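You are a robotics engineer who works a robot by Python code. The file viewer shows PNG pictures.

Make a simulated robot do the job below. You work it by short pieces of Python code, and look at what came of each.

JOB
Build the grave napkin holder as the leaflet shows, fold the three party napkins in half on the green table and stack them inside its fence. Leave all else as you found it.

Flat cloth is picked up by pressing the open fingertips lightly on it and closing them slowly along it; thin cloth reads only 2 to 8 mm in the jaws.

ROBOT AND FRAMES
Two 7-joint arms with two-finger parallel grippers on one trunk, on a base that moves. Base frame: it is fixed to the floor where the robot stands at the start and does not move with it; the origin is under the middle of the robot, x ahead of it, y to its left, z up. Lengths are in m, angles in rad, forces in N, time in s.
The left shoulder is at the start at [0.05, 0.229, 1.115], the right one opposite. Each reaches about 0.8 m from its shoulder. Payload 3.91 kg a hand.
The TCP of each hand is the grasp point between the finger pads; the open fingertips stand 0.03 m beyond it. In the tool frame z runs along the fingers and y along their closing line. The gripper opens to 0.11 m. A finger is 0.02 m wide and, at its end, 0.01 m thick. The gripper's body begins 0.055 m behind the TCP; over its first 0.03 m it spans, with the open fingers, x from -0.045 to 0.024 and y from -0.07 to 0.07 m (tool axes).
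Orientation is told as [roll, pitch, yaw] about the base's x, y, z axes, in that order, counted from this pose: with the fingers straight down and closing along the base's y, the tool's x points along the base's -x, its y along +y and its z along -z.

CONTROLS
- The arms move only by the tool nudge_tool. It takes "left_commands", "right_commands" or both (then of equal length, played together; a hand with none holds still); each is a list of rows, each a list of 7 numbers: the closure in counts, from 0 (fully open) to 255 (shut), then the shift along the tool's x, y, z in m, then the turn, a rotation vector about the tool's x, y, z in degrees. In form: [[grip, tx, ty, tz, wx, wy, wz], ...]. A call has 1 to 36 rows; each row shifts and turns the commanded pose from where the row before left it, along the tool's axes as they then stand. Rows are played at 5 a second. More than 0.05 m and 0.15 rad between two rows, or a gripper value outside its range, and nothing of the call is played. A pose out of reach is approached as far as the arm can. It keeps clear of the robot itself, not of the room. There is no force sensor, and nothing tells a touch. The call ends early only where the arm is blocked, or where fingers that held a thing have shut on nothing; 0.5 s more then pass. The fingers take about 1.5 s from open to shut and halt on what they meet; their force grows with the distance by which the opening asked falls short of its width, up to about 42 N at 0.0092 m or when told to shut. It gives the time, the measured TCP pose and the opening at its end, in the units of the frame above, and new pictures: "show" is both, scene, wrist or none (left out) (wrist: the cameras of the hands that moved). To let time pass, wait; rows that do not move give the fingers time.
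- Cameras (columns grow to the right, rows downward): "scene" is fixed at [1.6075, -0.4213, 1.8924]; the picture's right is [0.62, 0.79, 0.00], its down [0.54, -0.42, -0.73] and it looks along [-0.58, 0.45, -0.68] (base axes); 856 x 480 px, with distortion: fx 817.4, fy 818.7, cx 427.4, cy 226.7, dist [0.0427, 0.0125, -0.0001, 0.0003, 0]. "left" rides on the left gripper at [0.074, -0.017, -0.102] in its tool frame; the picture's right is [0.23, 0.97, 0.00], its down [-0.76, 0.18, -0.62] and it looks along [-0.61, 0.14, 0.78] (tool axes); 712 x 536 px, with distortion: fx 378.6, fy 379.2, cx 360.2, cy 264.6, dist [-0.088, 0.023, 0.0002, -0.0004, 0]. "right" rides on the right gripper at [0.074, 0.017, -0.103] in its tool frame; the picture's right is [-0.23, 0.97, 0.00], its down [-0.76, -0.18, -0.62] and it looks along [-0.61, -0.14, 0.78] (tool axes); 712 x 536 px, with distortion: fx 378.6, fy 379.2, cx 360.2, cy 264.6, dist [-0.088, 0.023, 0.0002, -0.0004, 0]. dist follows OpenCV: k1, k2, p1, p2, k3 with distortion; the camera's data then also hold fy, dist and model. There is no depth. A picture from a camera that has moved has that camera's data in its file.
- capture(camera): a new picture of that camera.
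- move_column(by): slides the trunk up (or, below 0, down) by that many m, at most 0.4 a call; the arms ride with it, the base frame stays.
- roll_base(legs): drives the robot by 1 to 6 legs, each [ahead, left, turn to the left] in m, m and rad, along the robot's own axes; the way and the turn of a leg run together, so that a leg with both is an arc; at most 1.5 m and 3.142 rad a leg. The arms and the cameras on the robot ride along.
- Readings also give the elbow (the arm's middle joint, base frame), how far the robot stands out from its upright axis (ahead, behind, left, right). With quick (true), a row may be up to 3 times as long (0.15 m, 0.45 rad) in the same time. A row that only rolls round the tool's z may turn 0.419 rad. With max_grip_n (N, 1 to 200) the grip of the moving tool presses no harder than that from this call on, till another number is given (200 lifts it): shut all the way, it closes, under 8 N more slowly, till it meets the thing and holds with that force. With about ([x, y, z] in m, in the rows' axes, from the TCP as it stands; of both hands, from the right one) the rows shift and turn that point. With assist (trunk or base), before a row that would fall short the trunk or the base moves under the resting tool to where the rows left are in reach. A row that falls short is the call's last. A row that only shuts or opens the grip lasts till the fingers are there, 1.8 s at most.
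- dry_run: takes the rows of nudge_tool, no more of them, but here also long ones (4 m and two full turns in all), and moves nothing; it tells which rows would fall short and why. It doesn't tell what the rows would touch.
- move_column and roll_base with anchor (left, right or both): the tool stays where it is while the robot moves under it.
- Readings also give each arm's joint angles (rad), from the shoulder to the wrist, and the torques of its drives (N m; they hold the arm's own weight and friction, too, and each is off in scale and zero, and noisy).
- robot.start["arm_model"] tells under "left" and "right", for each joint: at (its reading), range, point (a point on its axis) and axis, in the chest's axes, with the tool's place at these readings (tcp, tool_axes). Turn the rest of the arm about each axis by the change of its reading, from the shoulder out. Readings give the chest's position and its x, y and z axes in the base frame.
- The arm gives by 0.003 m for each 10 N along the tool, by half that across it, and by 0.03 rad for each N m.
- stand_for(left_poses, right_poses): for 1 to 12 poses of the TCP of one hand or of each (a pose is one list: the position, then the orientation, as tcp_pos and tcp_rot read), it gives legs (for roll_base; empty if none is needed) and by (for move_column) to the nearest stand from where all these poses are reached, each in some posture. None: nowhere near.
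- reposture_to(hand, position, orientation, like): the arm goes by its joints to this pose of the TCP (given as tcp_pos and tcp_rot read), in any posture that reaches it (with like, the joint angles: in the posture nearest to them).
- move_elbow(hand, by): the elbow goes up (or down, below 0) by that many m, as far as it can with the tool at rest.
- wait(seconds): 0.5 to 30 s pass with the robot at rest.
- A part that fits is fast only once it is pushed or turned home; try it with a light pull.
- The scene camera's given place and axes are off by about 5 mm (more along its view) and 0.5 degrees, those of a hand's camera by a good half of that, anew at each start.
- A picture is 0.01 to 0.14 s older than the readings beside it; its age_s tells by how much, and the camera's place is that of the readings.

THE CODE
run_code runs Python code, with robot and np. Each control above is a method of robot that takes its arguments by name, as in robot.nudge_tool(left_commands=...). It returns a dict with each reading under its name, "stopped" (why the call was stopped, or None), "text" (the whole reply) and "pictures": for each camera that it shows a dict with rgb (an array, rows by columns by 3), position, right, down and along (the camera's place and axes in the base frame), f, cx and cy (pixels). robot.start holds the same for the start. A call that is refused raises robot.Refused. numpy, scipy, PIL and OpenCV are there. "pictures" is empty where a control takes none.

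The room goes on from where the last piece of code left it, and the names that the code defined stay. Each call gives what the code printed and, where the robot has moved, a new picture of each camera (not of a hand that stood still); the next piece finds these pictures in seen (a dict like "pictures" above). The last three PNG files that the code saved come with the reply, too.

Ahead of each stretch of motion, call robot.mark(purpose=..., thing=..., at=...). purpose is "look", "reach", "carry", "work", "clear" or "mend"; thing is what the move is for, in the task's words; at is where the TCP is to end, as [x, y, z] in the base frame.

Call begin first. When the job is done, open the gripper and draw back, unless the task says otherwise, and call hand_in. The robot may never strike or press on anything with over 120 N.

Request:
begin()

```text
The code runs in /workdir/runs/start0.
time: 0.0
left_tcp_pos: [0.373, 0.3707, 1.0675]
left_tcp_rot: [-0.004, 0.009, 0.004]
left_width: 0.1099
left_joint angles: [-0.262, 2.026, 0.459, 1.923, 2.046, -1.571, 0.52]
left_joint torques: [8.94, 10.05, 6.66, -2.58, -0.02, -0.21, 0.08]
left_elbow: [0.105, 0.5039, 1.2499]
right_tcp_pos: [0.4658, -0.0248, 1.0112]
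right_tcp_rot: [0.002, -0.005, 0.004]
right_width: 0.1099
right_joint angles: [1.724, 0.295, -1.504, 1.518, 1.709, -1.686, 1.232]
right_joint torques: [17.51, -0.92, 9.41, -1.8, 0.34, -0.2, -0.18]
right_elbow: [0.349, -0.3, 1.1629]
trunk travel left (down, up): [-0.335, 0.168]
robot x, y, heading: [0.001, 0.0055, 0.001]
stands out: [0.51, 0.3, 0.58, 0.36]
chest position: [0.0001, -0.0001, 1.1154]
chest axes: [[1.0, 0.0, 0.0], [0.0, 1.0, 0.0], [0.0, 0.0, 1.0]]
at 0 s; pictures: scene, right, left
```

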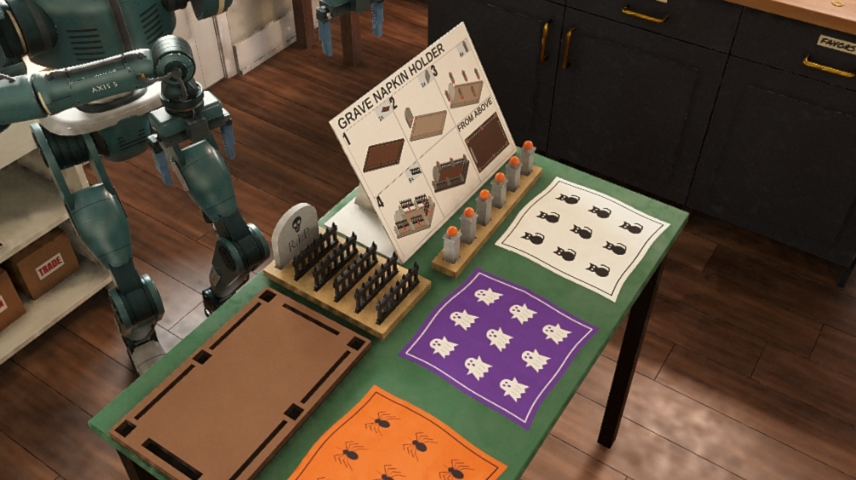

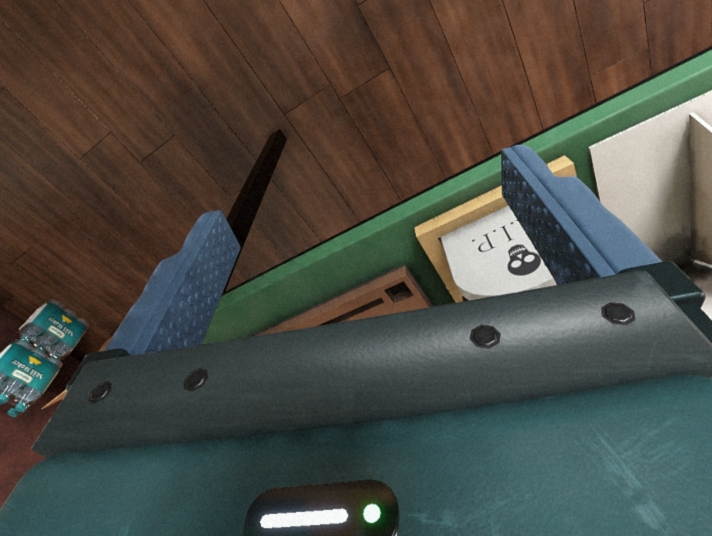

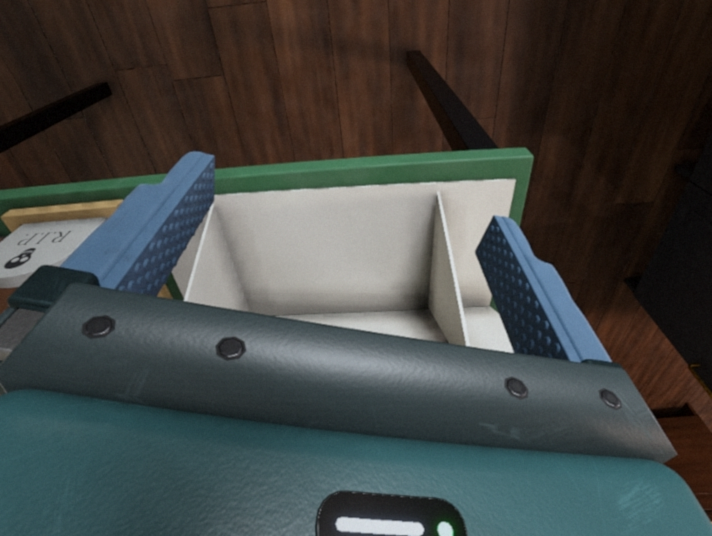

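```python
from PIL import Image
import cv2
print(robot.start.keys())
P=robot.start['pictures']
for k,v in P.items():
    print(k,{a:(b if a!='rgb' else b.shape) for a,b in v.items()})
print(robot.start['arm_model'])
def crop(img,box,s,name):
    im=Image.fromarray(img).crop(box)
    im=im.resize((int(im.width*s),int(im.height*s)),Image.LANCZOS); im.save(name)
sc=P['scene']['rgb']
crop(sc,(320,10,560,270),5,'a.png')
crop(sc,(250,130,560,350),4.5,'b.png')
crop(sc,(80,260,400,480),4.5,'c.png')
```

```text
dict_keys(['stopped', 'text', 'time', 'left_tcp_pos', 'left_tcp_rot', 'left_width', 'left_joint angles', 'left_joint torques', 'left_elbow', 'right_tcp_pos', 'right_tcp_rot', 'right_width', 'right_joint angles', 'right_joint torques', 'right_elbow', 'trunk travel left (down, up)', 'robot x, y, heading', 'stands out', 'chest position', 'chest axes', 'pictures', 'arm_model'])
scene {'position': array([ 1.6075, -0.4213,  1.8924]), 'right': array([0.6161, 0.7877, 0.    ]), 'down': array([ 0.5356, -0.419 , -0.7332]), 'along': array([-0.5775,  0.4517, -0.68  ]), 'f': 817.4, 'cx': 427.4, 'cy': 226.7, 'fy': 818.7, 'dist': array([ 0.0427,  0.0125, -0.0001,  0.0003,  0.    ]), 'model': 'radial', 'age_s': 0.036, 'rgb': (480, 856, 3)}
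right {'position': array([ 0.3922, -0.0098,  1.1125]), 'right': array([0.2235, 0.9746, 0.002 ]), 'down': array([ 0.7595, -0.1756,  0.6264]), 'along': array([ 0.6109, -0.1385, -0.7795]), 'f': 378.6, 'cx': 360.2, 'cy': 264.6, 'fy': 379.2, 'dist': array([-0.088 ,  0.023 ,  0.0002, -0.0004,  0.    ]), 'model': 'radial', 'age_s': 0.026, 'rgb': (536, 712, 3)}
left {'position': array([0.2991, 0.354 , 1.1702]), 'right': array([-0.2309,  0.973 , -0.0017]), 'down': array([0.7661, 0.1828, 0.6162]), 'along': array([ 0.5999,  0.1409, -0.7876]), 'f': 378.6, 'cx': 360.2, 'cy': 264.6, 'fy': 379.2, 'dist': array([-0.088 ,  0.023 ,  0.0002, -0.0004,  0.    ]), 'model': 'radial', 'age_s': 0.048, 'rgb': (536, 712, 3)}
{'left': {'at': [-0.2625, 2.02563, 0.4585, 1.92405, 2.04483, -1.57149, 0.51993], 'range': [[-1.15192, 2.96706], [-0.40143, 2.56563], [-2.56563, 2.56563], [0.03491, 2.51327], [-2.86234, 2.86234], [-2.00713, 2.00713], [-3.00197, 3.00197]], 'point': [[0.05, 0.1646, 0.0], [0.05, 0.229, 0.0], [0.0606, 0.3125, 0.0395], [0.1047, 0.5036, 0.1345], [0.1971, 0.4718, 0.1431], [0.3745, 0.3711, 0.1421], [0.3741, 0.371, 0.0871]], 'axis': [[0.0, -1.0, 0.0], [0.9658, 0.0, -0.2594], [-0.114, -0.8984, -0.4242], [0.2185, 0.3939, -0.8928], [-0.8699, 0.4932, 0.0047], [-0.4932, -0.8699, 0.0067], [0.0081, 0.0032, 1.0]], 'slides': [False, False, False, False, False, False, False], 'tcp': [0.373, 0.3705, -0.0479], 'tool_axes': [[-1.0, -0.0042, 0.0081], [-0.0042, 1.0, -0.0031], [-0.0081, -0.0032, -1.0]]}, 'right': {'at': [1.72473, 0.29426, -1.5036, 1.51791, 1.70903, -1.68616, 1.23273], 'range': [[-1.15192, 2.96706], [-0.40143, 2.56563], [-2.56563, 2.56563], [0.03491, 2.51327], [-2.86234, 2.86234], [-2.00713, 2.00713], [-3.00197, 3.00197]], 'point': [[0.05, -0.1646, 0.0], [0.05, -0.229, 0.0], [0.138, -0.256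, 0.0136], [0.3487, -0.2998, 0.0477], [0.3985, -0.2165, 0.0619], [0.4649, -0.0251, 0.086], [0.4651, -0.025, 0.031]], 'axis': [[0.0, -1.0, 0.0], [0.1533, 0.0, -0.9882], [0.9457, -0.29, 0.1467], [-0.1722, -0.0642, 0.983], [0.3253, 0.9382, 0.1183], [0.9447, -0.328, 0.0038], [0.0046, 0.0017, -1.0]], 'slides': [False, False, False, False, False, False, False], 'tcp': [0.4657, -0.0248, -0.104], 'tool_axes': [[-1.0, -0.004, -0.0047], [-0.004, 1.0, 0.0017], [0.0046, 0.0017, -1.0]]}}
at 0 s; pictures: a.png, b.png, c.png
```

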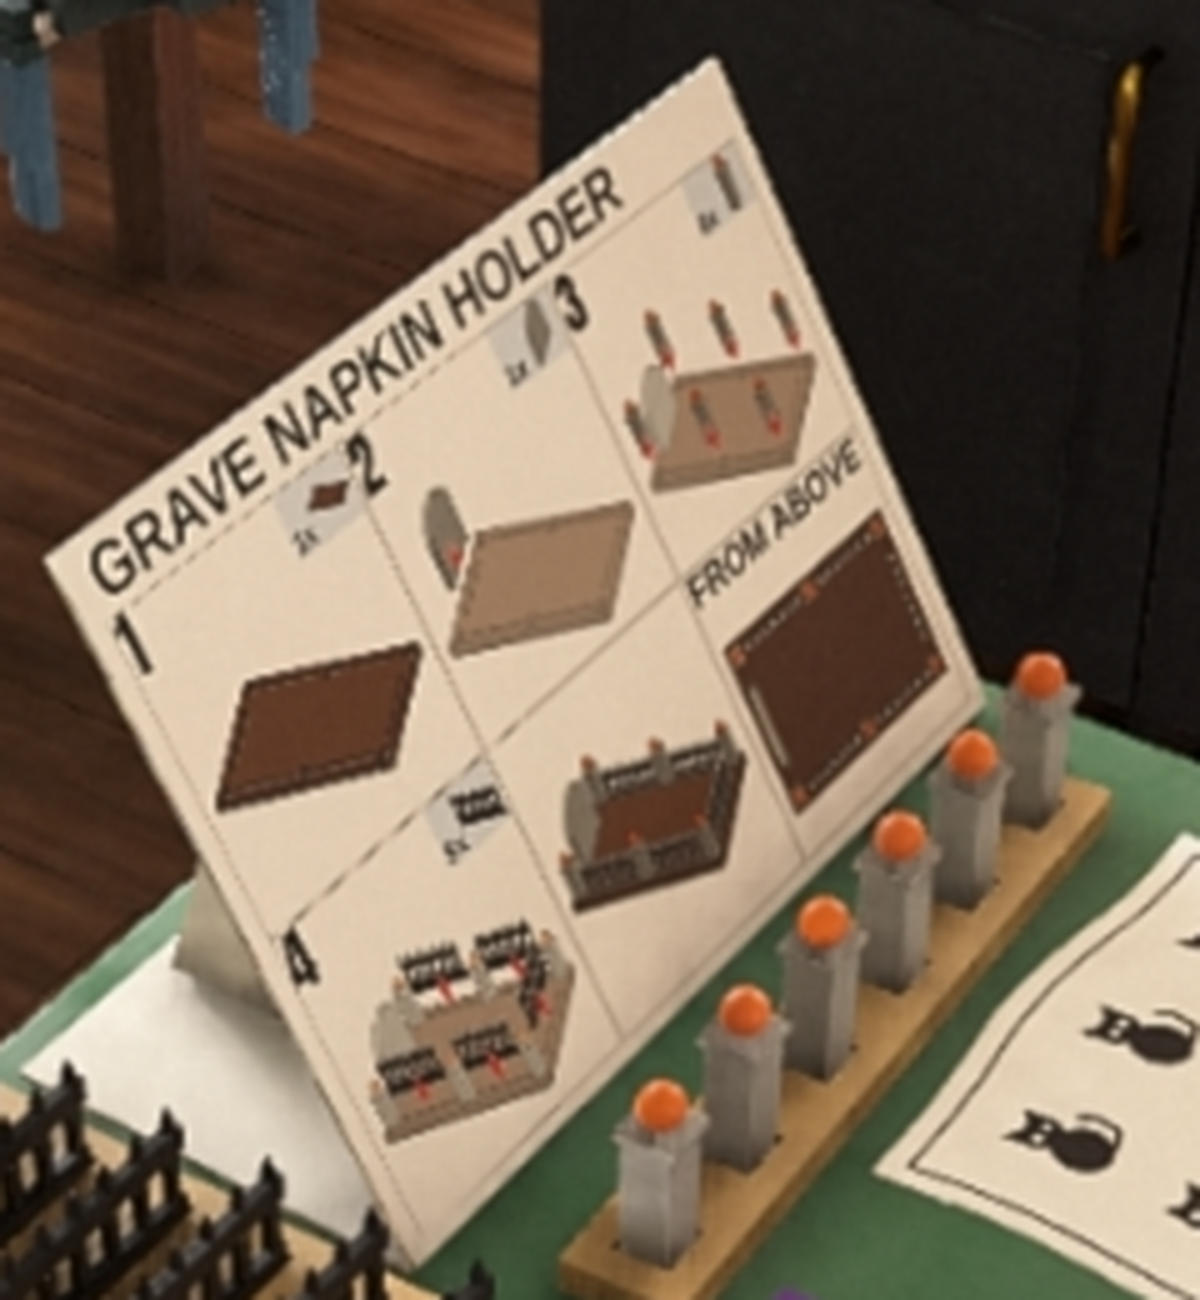

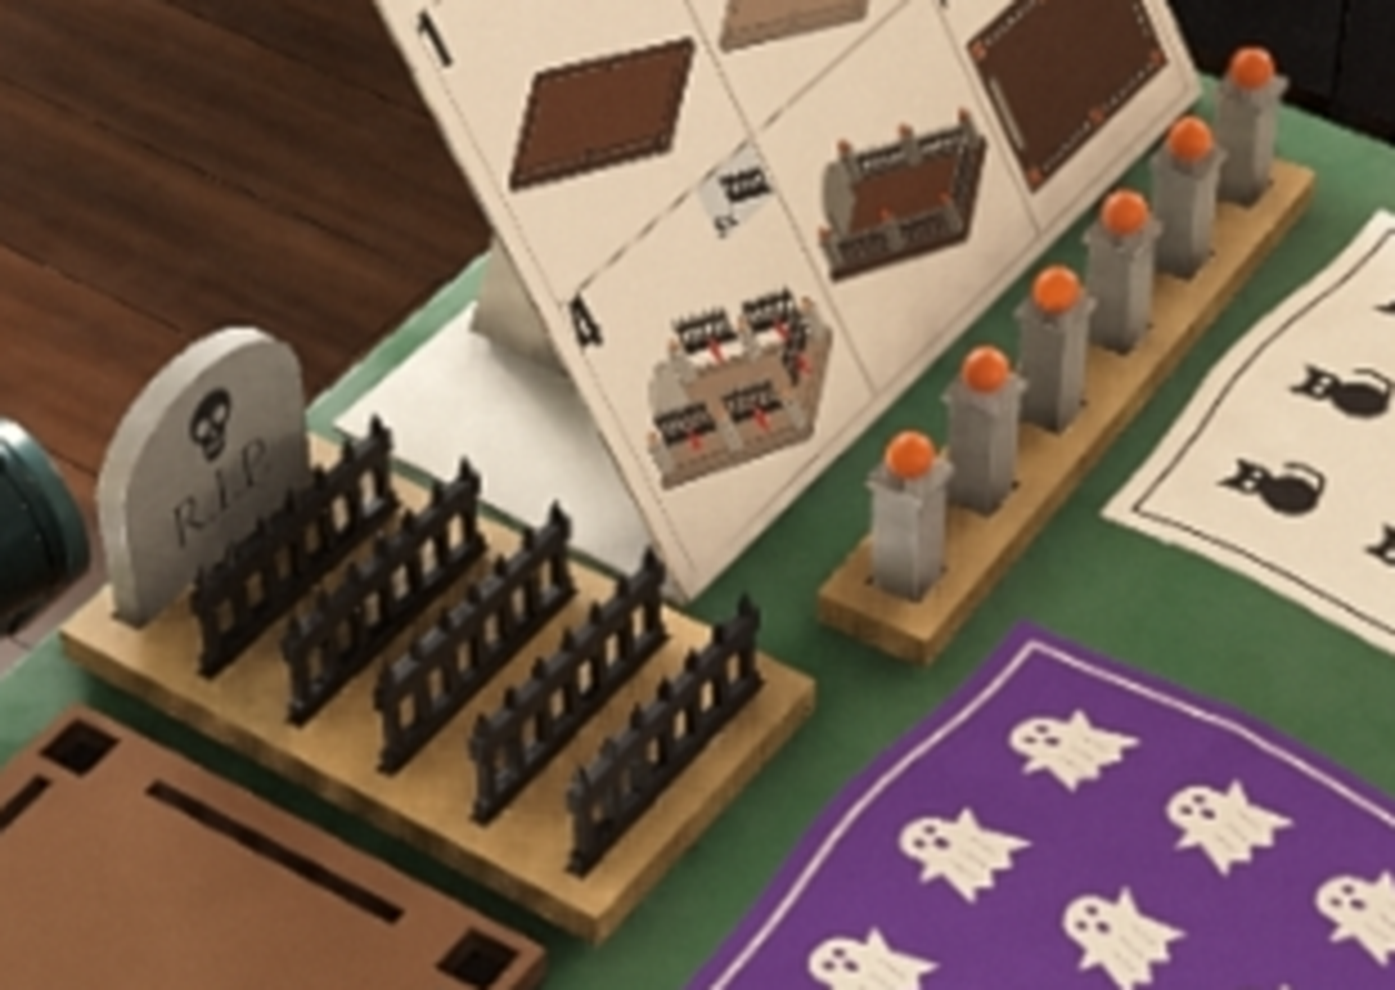

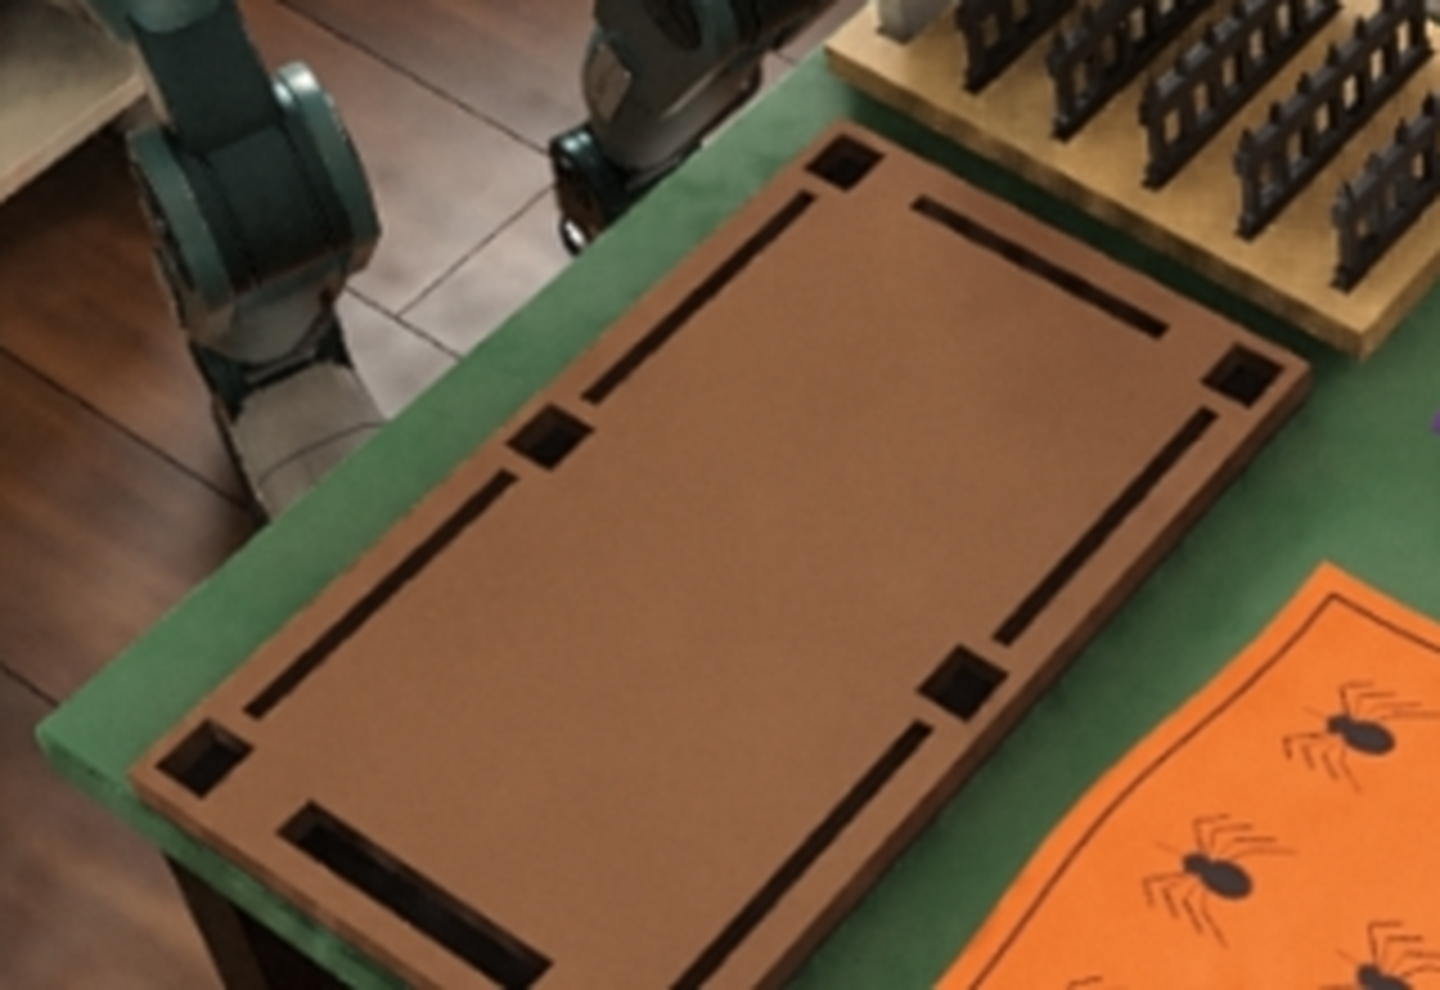

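```python
from scipy.spatial.transform import Rotation as Rot
np.set_printoptions(precision=4,suppress=True,linewidth=160)
def Kof(c): return np.array([[c['f'],0,c['cx']],[0,c['fy'],c['cy']],[0,0,1.]])
def Rof(c): return np.stack([c['right'],c['down'],c['along']],1)
def ray(c,uv):
    p=cv2.undistortPointsIter(np.array(uv,float).reshape(-1,1,2),Kof(c),np.array(c['dist'],float),None,None,(3,100,1e-10)).reshape(-1,2)
    d=np.c_[p,np.ones(len(p))]@Rof(c).T
    d/=np.linalg.norm(d,axis=1)[:,None]
    return d
def onz(c,uv,z):
    d=ray(c,uv); t=(z-c['position'][2])/d[:,2]
    r=c['position']+d*t[:,None]
    return r[0] if np.ndim(uv)==1 else r
def proj(c,X):
    X=np.array(X,float); one=X.ndim==1
    q=(X.reshape(-1,3)-c['position'])@Rof(c)
    x=q[:,0]/q[:,2]; y=q[:,1]/q[:,2]; r2=x*x+y*y
    k1,k2,p1,p2,k3=c['dist']
    f=1+k1*r2+k2*r2*r2+k3*r2**3
    xd=x*f+2*p1*x*y+p2*(r2+2*x*x); yd=y*f+p1*(r2+2*y*y)+2*p2*x*y
    r=np.c_[c['f']*xd+c['cx'],c['fy']*yd+c['cy']]
    return r[0] if one else r
def tri(obs):
    A=np.zeros((3,3));b=np.zeros(3);L=[]
    for c,uv in obs:
        d=ray(c,uv)[0];M=np.eye(3)-np.outer(d,d);A+=M;b+=M@c['position'];L.append((M,c['position']))
    X=np.linalg.solve(A,b)
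    return X,[float(np.round(np.linalg.norm(M@(X-p)),4)) for M,p in L]
def avgcap(cam,n=8):
    cs=[robot.capture(camera=cam)['pictures'][cam] for i in range(n)]
    c=dict(cs[0]); c['rgb']=np.mean([x['rgb'].astype(float) for x in cs],0).round().astype(np.uint8)
    return c
S0=avgcap('scene',10); R0=avgcap('right',4); L0=avgcap('left',4)
src=np.float32([[329,121],[463,21],[517,151],[403,263]])
W,H=1400,1000
M=cv2.getPerspectiveTransform(src,np.float32([[0,0],[W,0],[W,H],[0,H]]))
Image.fromarray(cv2.warpPerspective(S0['rgb'],M,(W,H),flags=cv2.INTER_CUBIC)).save('a.png')
def grid(img,box,s,name,step=10,pts=None):
    from PIL import ImageDraw
    x0,y0,x1,y1=box
    im=Image.fromarray(img).crop(box); im=im.resize((int(im.width*s),int(im.height*s)),Image.BICUBIC)
    d=ImageDraw.Draw(im)
    for x in range((x0//step+1)*step,x1,step):
        X=(x-x0+.5)*s; d.line([X,0,X,8],fill=(255,255,0)); d.text((X+2,8),str(x),fill=(255,255,0))
    for y in range((y0//step+1)*step,y1,step):
        Y=(y-y0+.5)*s; d.line([0,Y,8,Y],fill=(255,255,0)); d.text((10,Y-5),str(y),fill=(255,255,0))
    if pts is not None:
        for p in np.reshape(pts,(-1,2)):
            X=(p[0]-x0+.5)*s;Y=(p[1]-y0+.5)*s
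            d.line([X-4,Y,X+4,Y],fill=(0,255,255)); d.line([X,Y-4,X,Y+4],fill=(0,255,255))
    im.save(name)
grid(R0['rgb'],(330,120,630,330),4,'b.png',20)
grid(S0['rgb'],(230,190,450,360),6,'c.png')
```

```text
at 0 s; pictures: a.png, b.png, c.png
```

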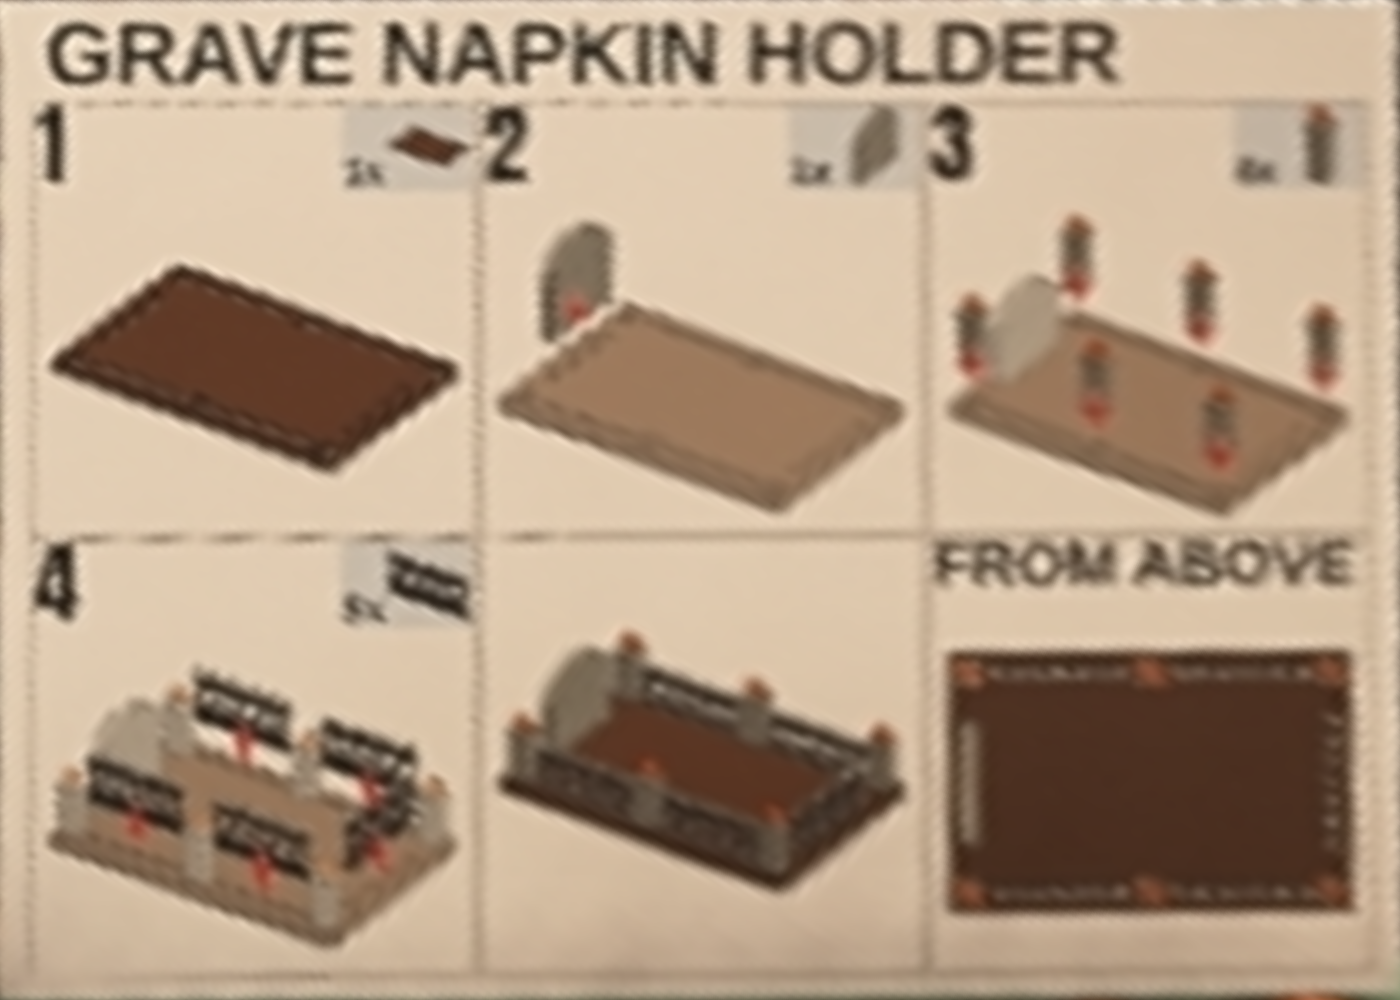

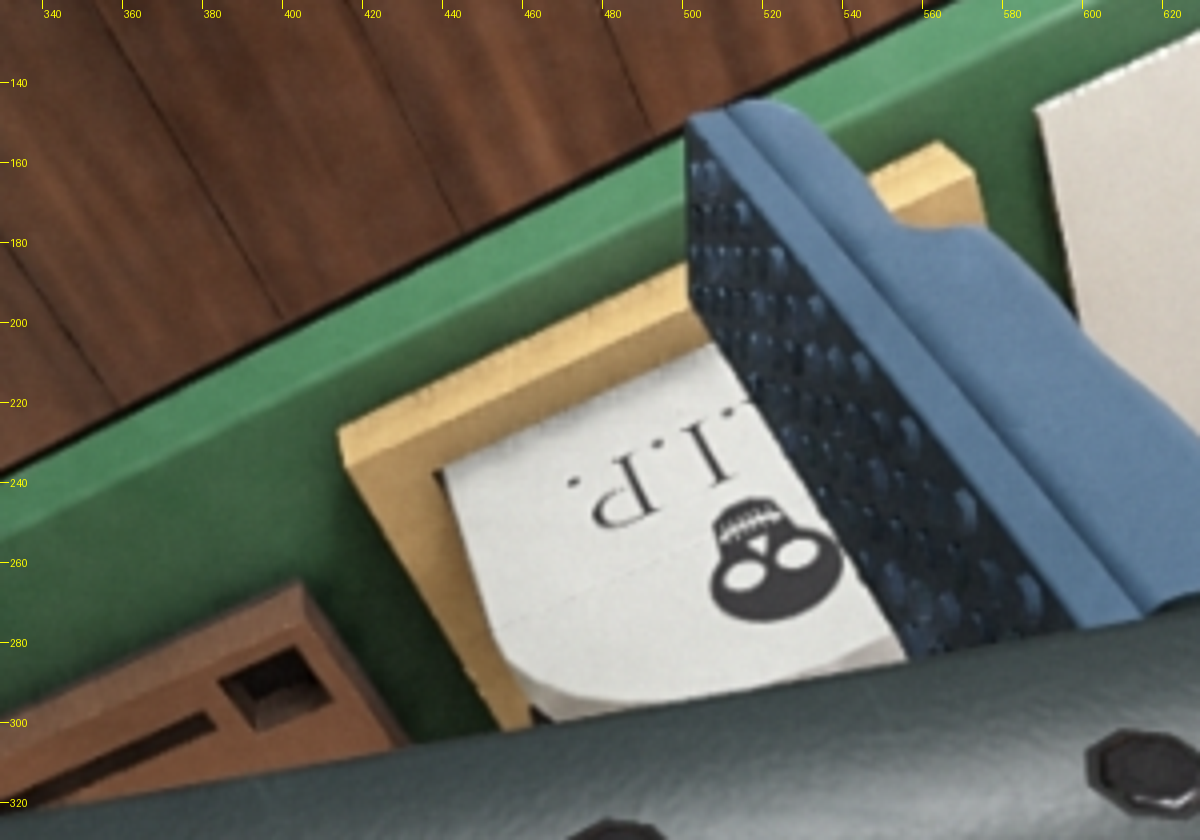

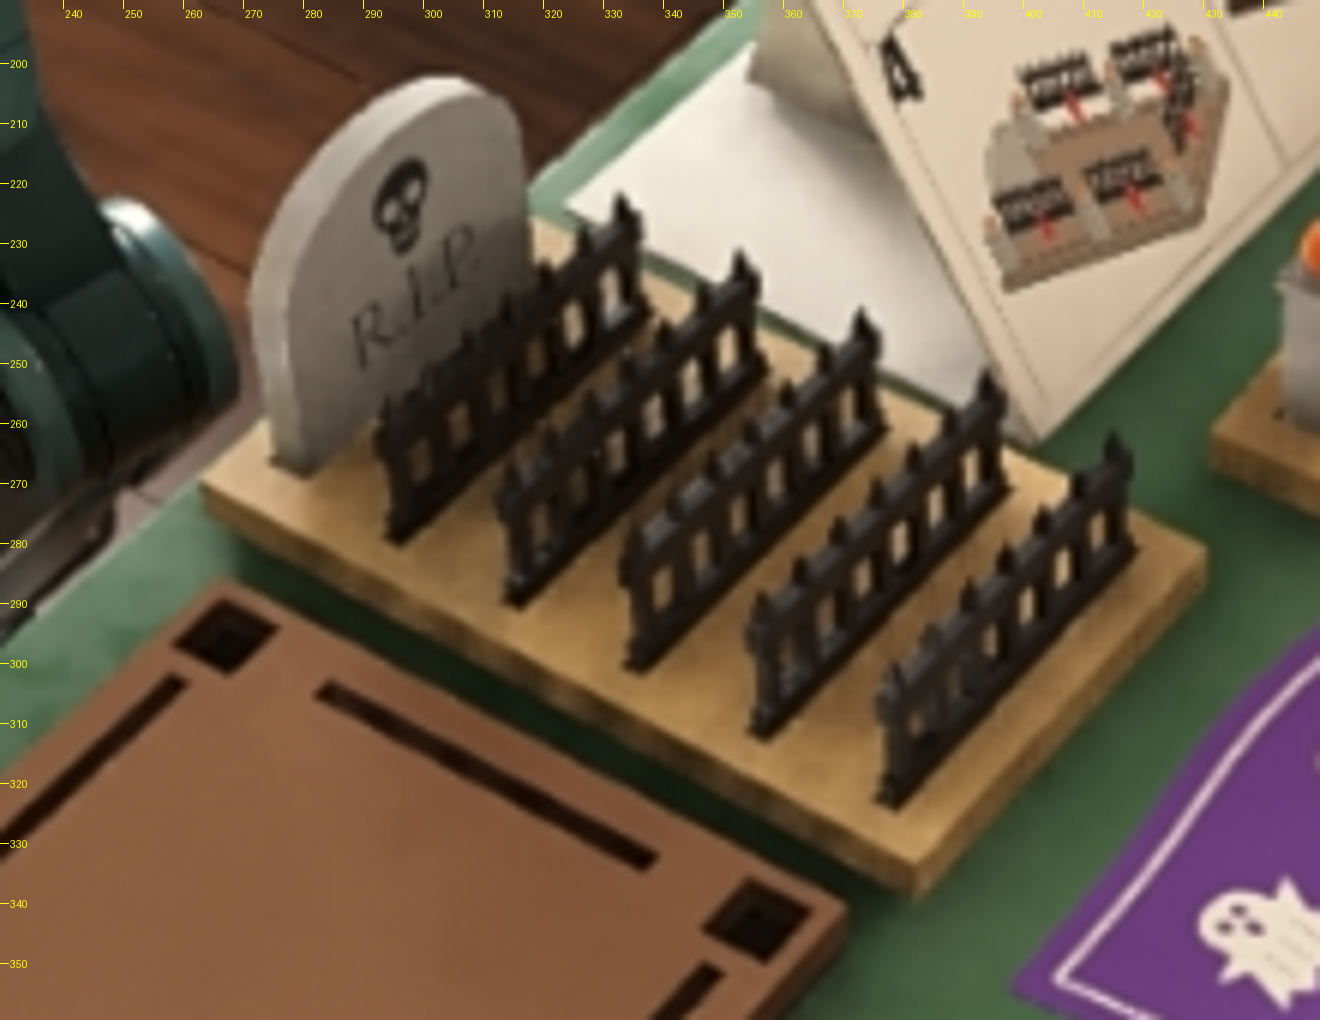

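```python
for a,b in [((266.5,289.2),(404,281)),((275.6,294.4),(412.5,294)),((267,302),(393,301.5)),((258.2,296.7),(384,290)),((262.5,270),(416,236)),((323.5,223.5),(588,146.5)),((266,286),(405.5,273))]:
    print(tri([(S0,a),(R0,b)]))
grid(L0['rgb'],(0,130,560,360),2.5,'a.png',20)
grid(S0['rgb'],(420,120,700,320),5,'b.png')
```

```text
(array([ 0.6499, -0.0288,  0.8205]), [0.0064, 0.0064])
(array([ 0.6703, -0.0226,  0.8202]), [0.0061, 0.0061])
(array([ 0.6769, -0.0441,  0.8201]), [0.0056, 0.0056])
(array([ 0.6574, -0.0503,  0.821 ]), [0.0056, 0.0056])
(array([ 0.6   , -0.0092,  0.8167]), [0.0064, 0.0064])
(array([0.5492, 0.1508, 0.8052]), [0.0043, 0.0043])
(array([ 0.6411, -0.0254,  0.8189]), [0.006, 0.006])
at 0 s; pictures: a.png, b.png
```

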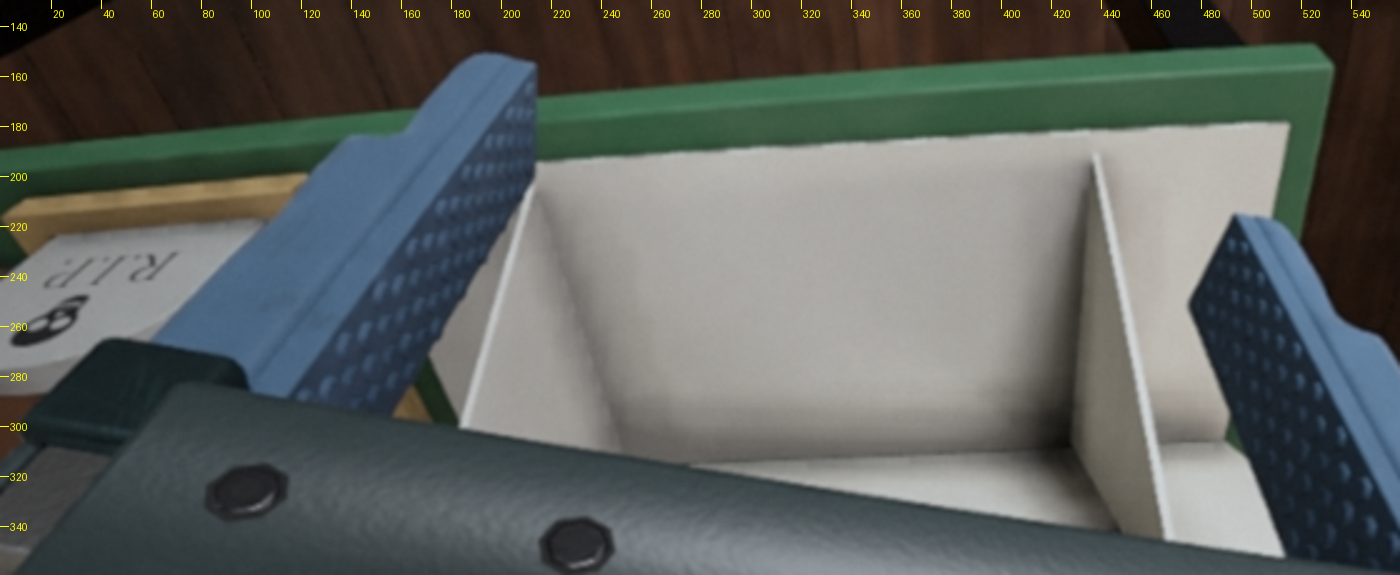

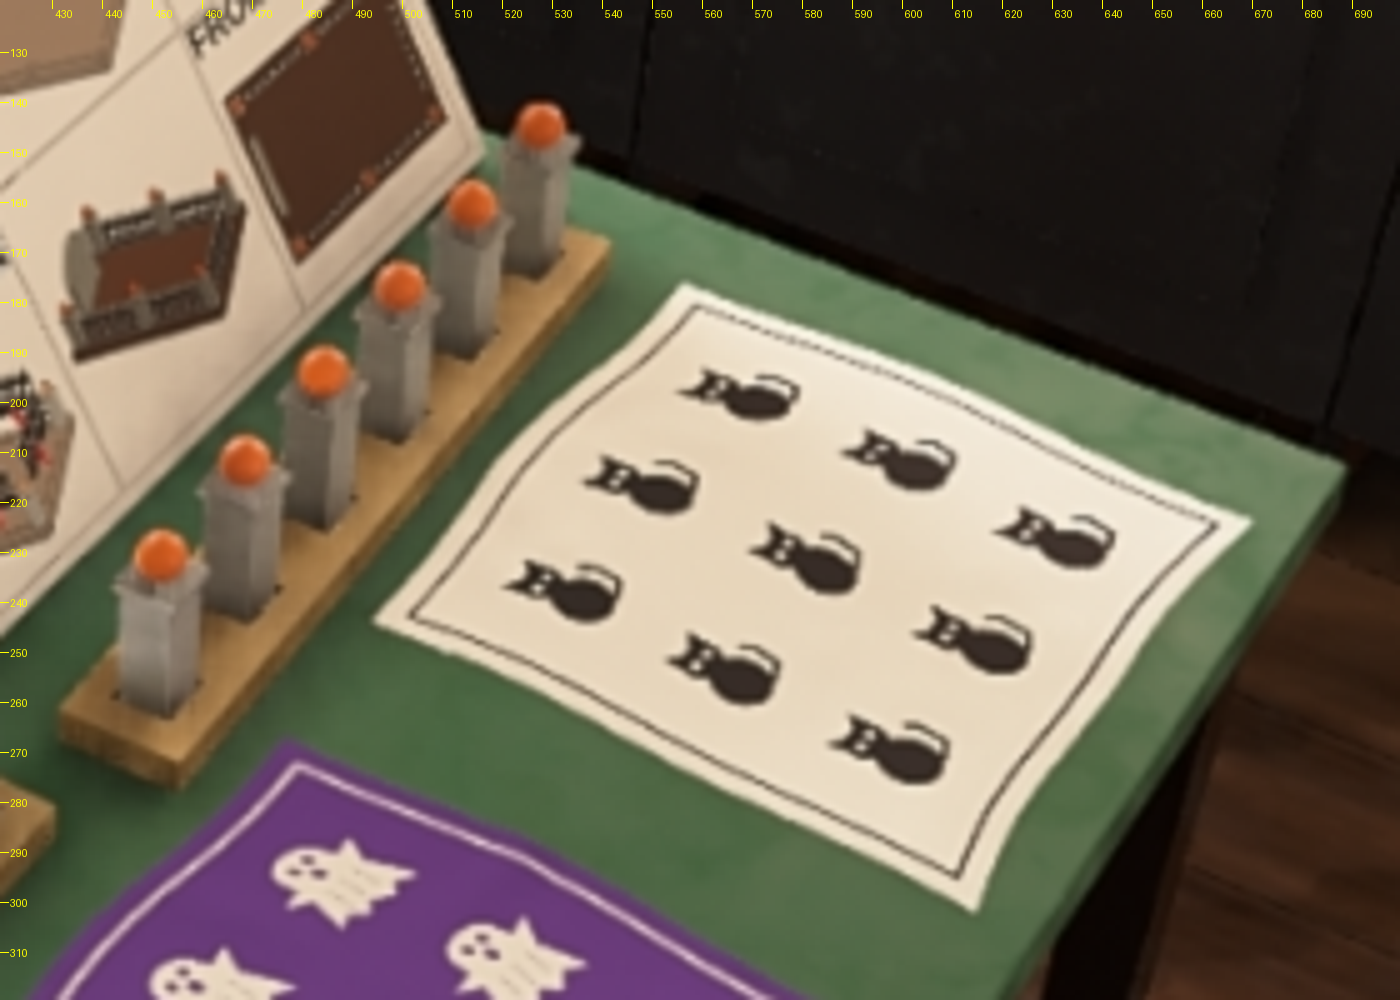

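```python
def topview(c,z,xr,yr,res,name,step=0.05,lines=False):
    # picture: up = +x, left = +y
    from PIL import ImageDraw
    xs=np.arange(xr[1],xr[0],-res); ys=np.arange(yr[1],yr[0],-res)
    Y,X=np.meshgrid(ys,xs)
    uv=proj(c,np.c_[X.ravel(),Y.ravel(),np.full(X.size,z)]).astype(np.float32).reshape(*X.shape,2)
    out=cv2.remap(c['rgb'],uv[...,0],uv[...,1],cv2.INTER_CUBIC)
    im=Image.fromarray(out); d=ImageDraw.Draw(im)
    for x in np.arange(np.ceil(xr[0]/step)*step,xr[1],step):
        r=(xr[1]-x)/res; d.line([0,r,im.width if lines else 10,r],fill=(255,255,0)); d.text((12,r-5),'%.3f'%x,fill=(255,255,0))
    for y in np.arange(np.ceil(yr[0]/step)*step,yr[1],step):
        q=(yr[1]-y)/res; d.line([q,0,q,im.height if lines else 10],fill=(255,255,0)); d.text((q+2,12),'%.3f'%y,fill=(255,255,0))
    if name: im.save(name)
    return out
topview(S0,0.803,(0.4,1.3),(-0.5,0.7),0.0008,'a.png',lines=True);
```

```text
at 0 s; pictures: a.png
```

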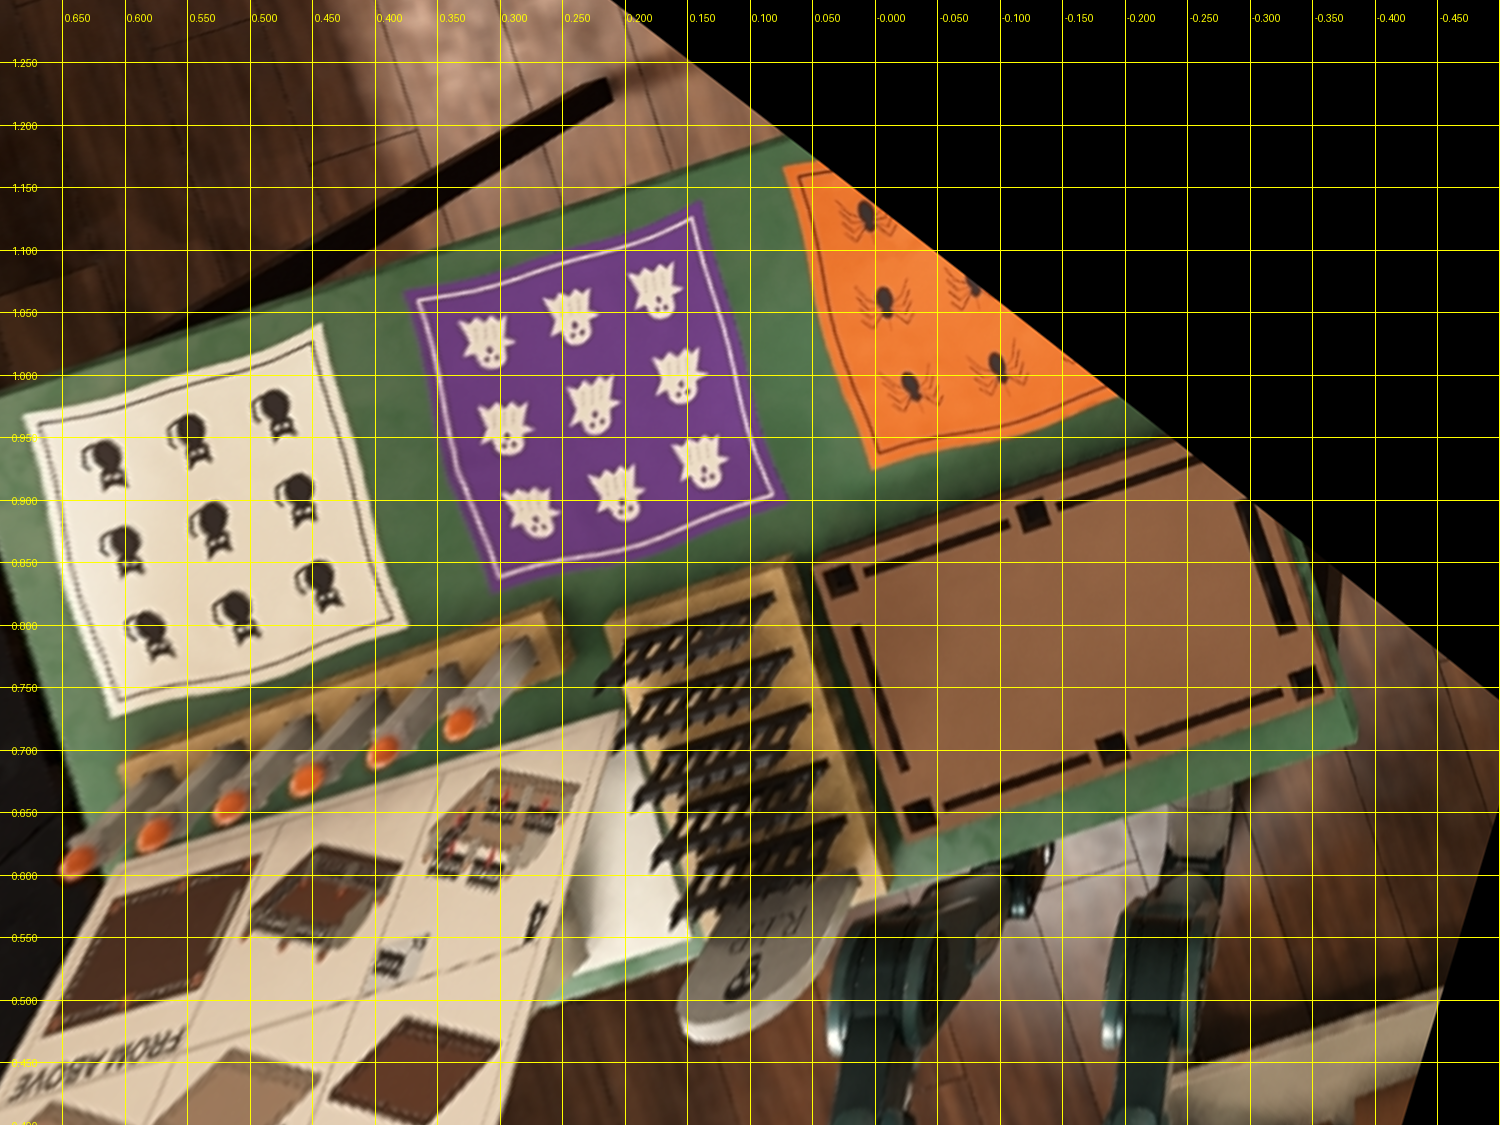

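```python
TH=0.303
U=np.array([np.cos(TH),np.sin(TH),0]);V=np.array([-np.sin(TH),np.cos(TH),0]);Z=np.array([0,0,1.])
RT=np.stack([U,V,Z],1)
def T2B(p): return np.array(p,float)@RT.T
def B2T(p): return np.array(p,float)@RT
for n,uv,z in [('tbl nr',(88,422),.803),('tbl fl',(688.7,213),.803),('tbl far',(530,455),.803),('leaf bl',(402.5,263),.805),('leaf br',(516.5,150),.805),
   ('ball1',(451.8,230.6),.885),('ball6',(527.8,144.6),.885),('rack c1',(431,261.5),.817),('rack c2',(455.5,272.5),.817),('rack c3',(541.5,167.5),.817),
   ('w1',(494.5,243.5),.804),('w2',(556,176),.804),('w3',(670,223.5),.804),('w4',(615,302),.804),
   ('p1',(398,354),.804),('p2',(477,267),.804),('p3',(599,328),.804),('p4',(527,431),.804),('o1',(374,385),.804),('o2',(508,466),.804),
   ('h1',(267,295.6),.82),('h2',(355.5,343),.82),('h3',(202,357),.82),('h4',(293.5,411.5),.82),('h5',(125,428.5),.82),
   ('fr1',(262.5,270),.817),('fr2',(382,334),.817),('fr3',(430,281),.817)]:
    print(n,B2T(onz(S0,uv,z)))
# leaflet top corners: assume they share v with the bottom corners
for top,bot in [((329,121),(402.5,263)),((463,21),(516.5,150))]:
    vb=B2T(onz(S0,bot,.805))[1]; d=B2T(ray(S0,top)[0]); p=B2T(S0['position']); print('leaf top',p+d*(vb-p[1])/d[1])
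def pose(p,yaw=0,pitch=0): return list(T2B(p))+[0,pitch,TH+yaw]
for p in [(0.83,-0.38,0.86),(1.0,-0.4,0.835),(1.12,-0.4,0.835),(1.0,-0.1,0.835),(1.0,0.25,0.835)]:
    r=robot.stand_for(right_poses=[pose(p)]); print(p,r['text'] if r else r)
crop(S0['rgb'],(0,0,330,400),3,'a.png')
```

```text
tbl nr [ 0.5612 -0.5783  0.803 ]
tbl fl [1.146  0.4127 0.803 ]
tbl far [ 1.1542 -0.2419  0.803 ]
leaf bl [ 0.7609 -0.0251  0.805 ]
leaf br [0.7631 0.3947 0.805 ]
ball1 [0.8337 0.0287 0.885 ]
ball6 [0.8204 0.3293 0.885 ]
rack c1 [ 0.8092 -0.0015  0.817 ]
rack c2 [0.8619 0.0007 0.817 ]
rack c3 [0.8434 0.3583 0.817 ]
w1 [0.8747 0.1182 0.804 ]
w2 [0.8752 0.3655 0.804 ]
w3 [1.1279 0.3615 0.804 ]
w4 [1.128  0.1117 0.804 ]
p1 [ 0.8794 -0.2016  0.804 ]
p2 [0.8804 0.0459 0.804 ]
p3 [1.1311 0.0411 0.804 ]
p4 [ 1.1304 -0.2088  0.804 ]
o1 [ 0.8845 -0.2745  0.804 ]
o2 [ 1.1367 -0.2772  0.804 ]
h1 [ 0.6202 -0.238   0.82  ]
h2 [ 0.815  -0.2333  0.82  ]
h3 [ 0.6257 -0.3986  0.82  ]
h4 [ 0.8198 -0.3935  0.82  ]
h5 [ 0.6297 -0.5595  0.82  ]
fr1 [ 0.568  -0.1942  0.817 ]
fr2 [ 0.8383 -0.1908  0.817 ]
fr3 [ 0.8356 -0.0432  0.817 ]
leaf top [ 0.6113 -0.0251  1.0666]
leaf top [0.6154 0.3947 1.0678]
(0.83, -0.38, 0.86) legs: [[0.375, 0.075, 0.0]]
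by: -0.1
(1.0, -0.4, 0.835) legs: [[0.375, -0.075, 0.0], [0.0, 0.0, 1.047]]
by: -0.1
(1.12, -0.4, 0.835) legs: [[1.2, 0.45, 0.0], [0.0, 0.0, 0.262]]
by: -0.2
(1.0, -0.1, 0.835) legs: [[0.3, 0.15, 0.0], [0.0, 0.0, 1.047]]
by: -0.1
(1.0, 0.25, 0.835) legs: [[0.375, 0.9, 0.0]]
by: 0.0
at 0 s; pictures: scene, a.png
```

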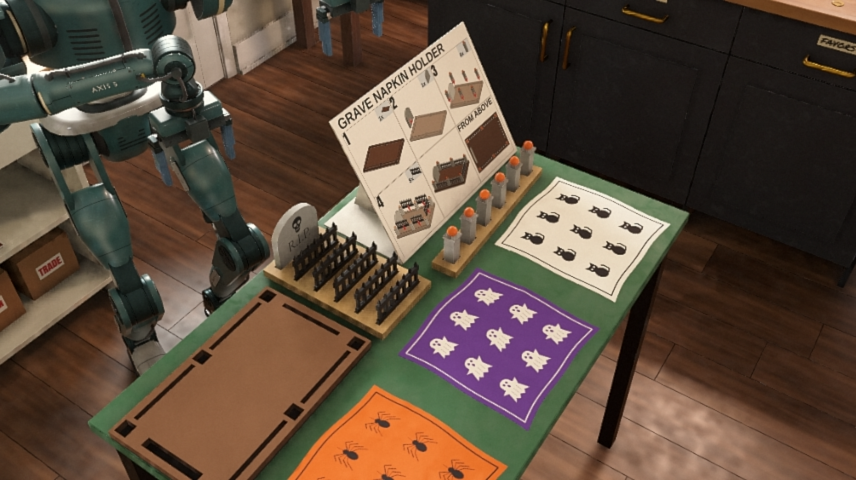

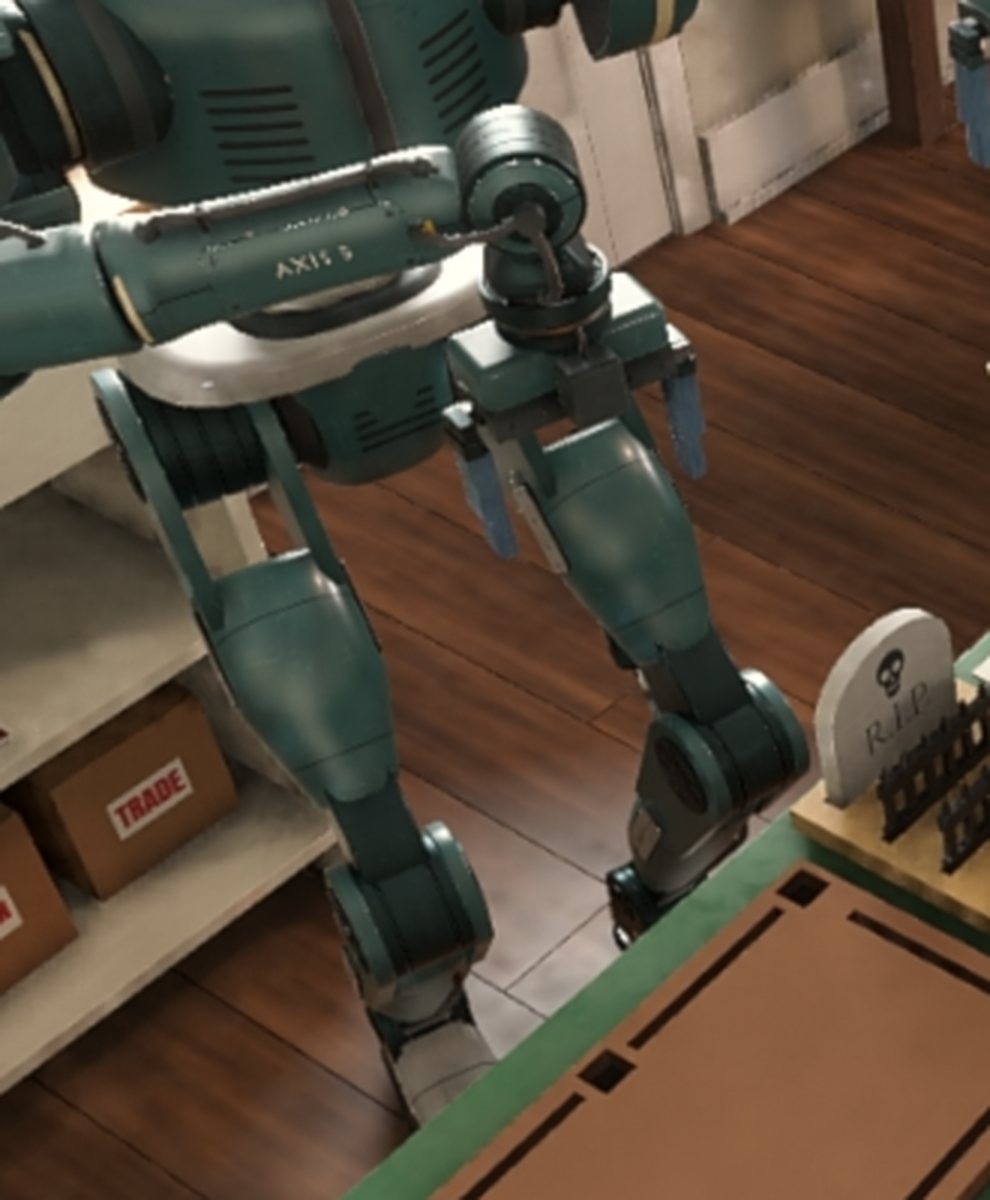

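```python
def ony(c,uv,y):
    d=ray(c,uv)[0]; return c['position']+d*(y-c['position'][1])/d[1]
for n,uv,y in [('ring front',(130,111.5),0),('pelvis front',(133,135),0),('pelvis low',(130,156),0),('chest',(127,43),0),('chest2',(116,5),0),('kneeR',(147,305),-0.15),('kneeL',(250,248),0.15),('thighR',(105,195),-0.15),('thighR2',(118,262),-0.15),('footR',(150,360),-0.15)]:
    print(n,ony(S0,uv,y))
for n,uv in [('cab',(540,155)),('cab2',(700,215)),('cab3',(850,275)),('leg fl',(604,446)),('shelf',(110,290)),('shelf2',(0,365)),('door',(300,48))]:
    print(n,B2T(onz(S0,uv,0.0)))
for n,uv in [('leg',(282,133)),('pack',(88,325)),('pack2',(45,300)),('pack3',(0,350))]:
    print(n,B2T(onz(R0,uv,0.0)))
for n,uv in [('leg',(412,53)),('leg2',(105,88)),('cab',(690,180)),('cab',(635,290))]:
    print(n,B2T(onz(L0,uv,0.0)))
AM=robot.start['arm_model']
def fk(h,q,full=False):
    m=AM[h]; R=np.eye(3); t=np.zeros(3); pts=[]; axs=[]
    for i in range(7):
        p=np.array(m['point'][i]); a=np.array(m['axis'][i]); a=a/np.linalg.norm(a)
        pts.append(R@p+t); axs.append(R@a)
        Ri=Rot.from_rotvec(a*(q[i]-m['at'][i])).as_matrix()
        t=t+R@(p-Ri@p); R=R@Ri
    P=R@np.array(m['tcp'])+t; Rt=R@np.array(m['tool_axes']).T
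    return (P,Rt,np.array(pts),np.array(axs)) if full else (P,Rt)
R_DOWN=np.diag([-1.,1,-1])
def rpy2R(r): return Rot.from_euler('xyz',r).as_matrix()@R_DOWN
def R2rpy(R): return Rot.from_matrix(R@R_DOWN.T).as_euler('xyz')
for h in ['left','right']:
    print(fk(h,robot.start[h+'_joint angles'])[1],rpy2R(robot.start[h+'_tcp_rot']))
topview(R0,0.0,(0.2,3.2),(-2.5,1.0),0.003,'a.png',step=0.25);
topview(S0,0.0,(-1.5,1.8),(-1.0,2.5),0.003,'b.png',step=0.25);
```

```text
ring front [-0.0275  0.      0.8134]
pelvis front [-0.063  0.     0.727]
pelvis low [-0.1513 -0.      0.6101]
chest [0.1014 0.     1.0476]
chest2 [0.1015 0.     1.1291]
kneeR [ 0.2099 -0.15    0.4702]
kneeL [0.1336 0.15   0.4143]
thighR [ 0.1764 -0.15    0.7813]
thighR2 [ 0.0545 -0.15    0.4873]
footR [ 0.0027 -0.15    0.0579]
cab [0.3732 1.363  0.    ]
cab2 [0.988  1.3788 0.    ]
cab3 [1.4775 1.3721 0.    ]
leg fl [1.1132 0.3642 0.    ]
shelf [-0.4015 -0.0045  0.    ]
shelf2 [-0.4238 -0.3699  0.    ]
door [-0.8762  1.4343  0.    ]
leg [ 0.5932 -0.5229  0.    ]
pack [ 0.8233 -1.8176  0.    ]
pack2 [ 0.6257 -1.8473  0.    ]
pack3 [ 0.7062 -2.4046  0.    ]
leg [0.5686 0.379  0.    ]
leg2 [ 0.5829 -0.5327  0.    ]
cab [1.0069 1.3683 0.    ]
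cab [1.5251 1.3616 0.    ]
[[-1.     -0.0049 -0.0069]
 [-0.0049  1.     -0.0044]
 [ 0.0069 -0.0043 -1.    ]] [[-1.    -0.004 -0.009]
 [-0.004  1.    -0.004]
 [ 0.009 -0.004 -1.   ]]
[[-1.     -0.004   0.0038]
 [-0.004   1.      0.0016]
 [-0.0039  0.0016 -1.    ]] [[-1.    -0.004  0.005]
 [-0.004  1.     0.002]
 [-0.005  0.002 -1.   ]]
at 0 s; pictures: a.png, b.png
```

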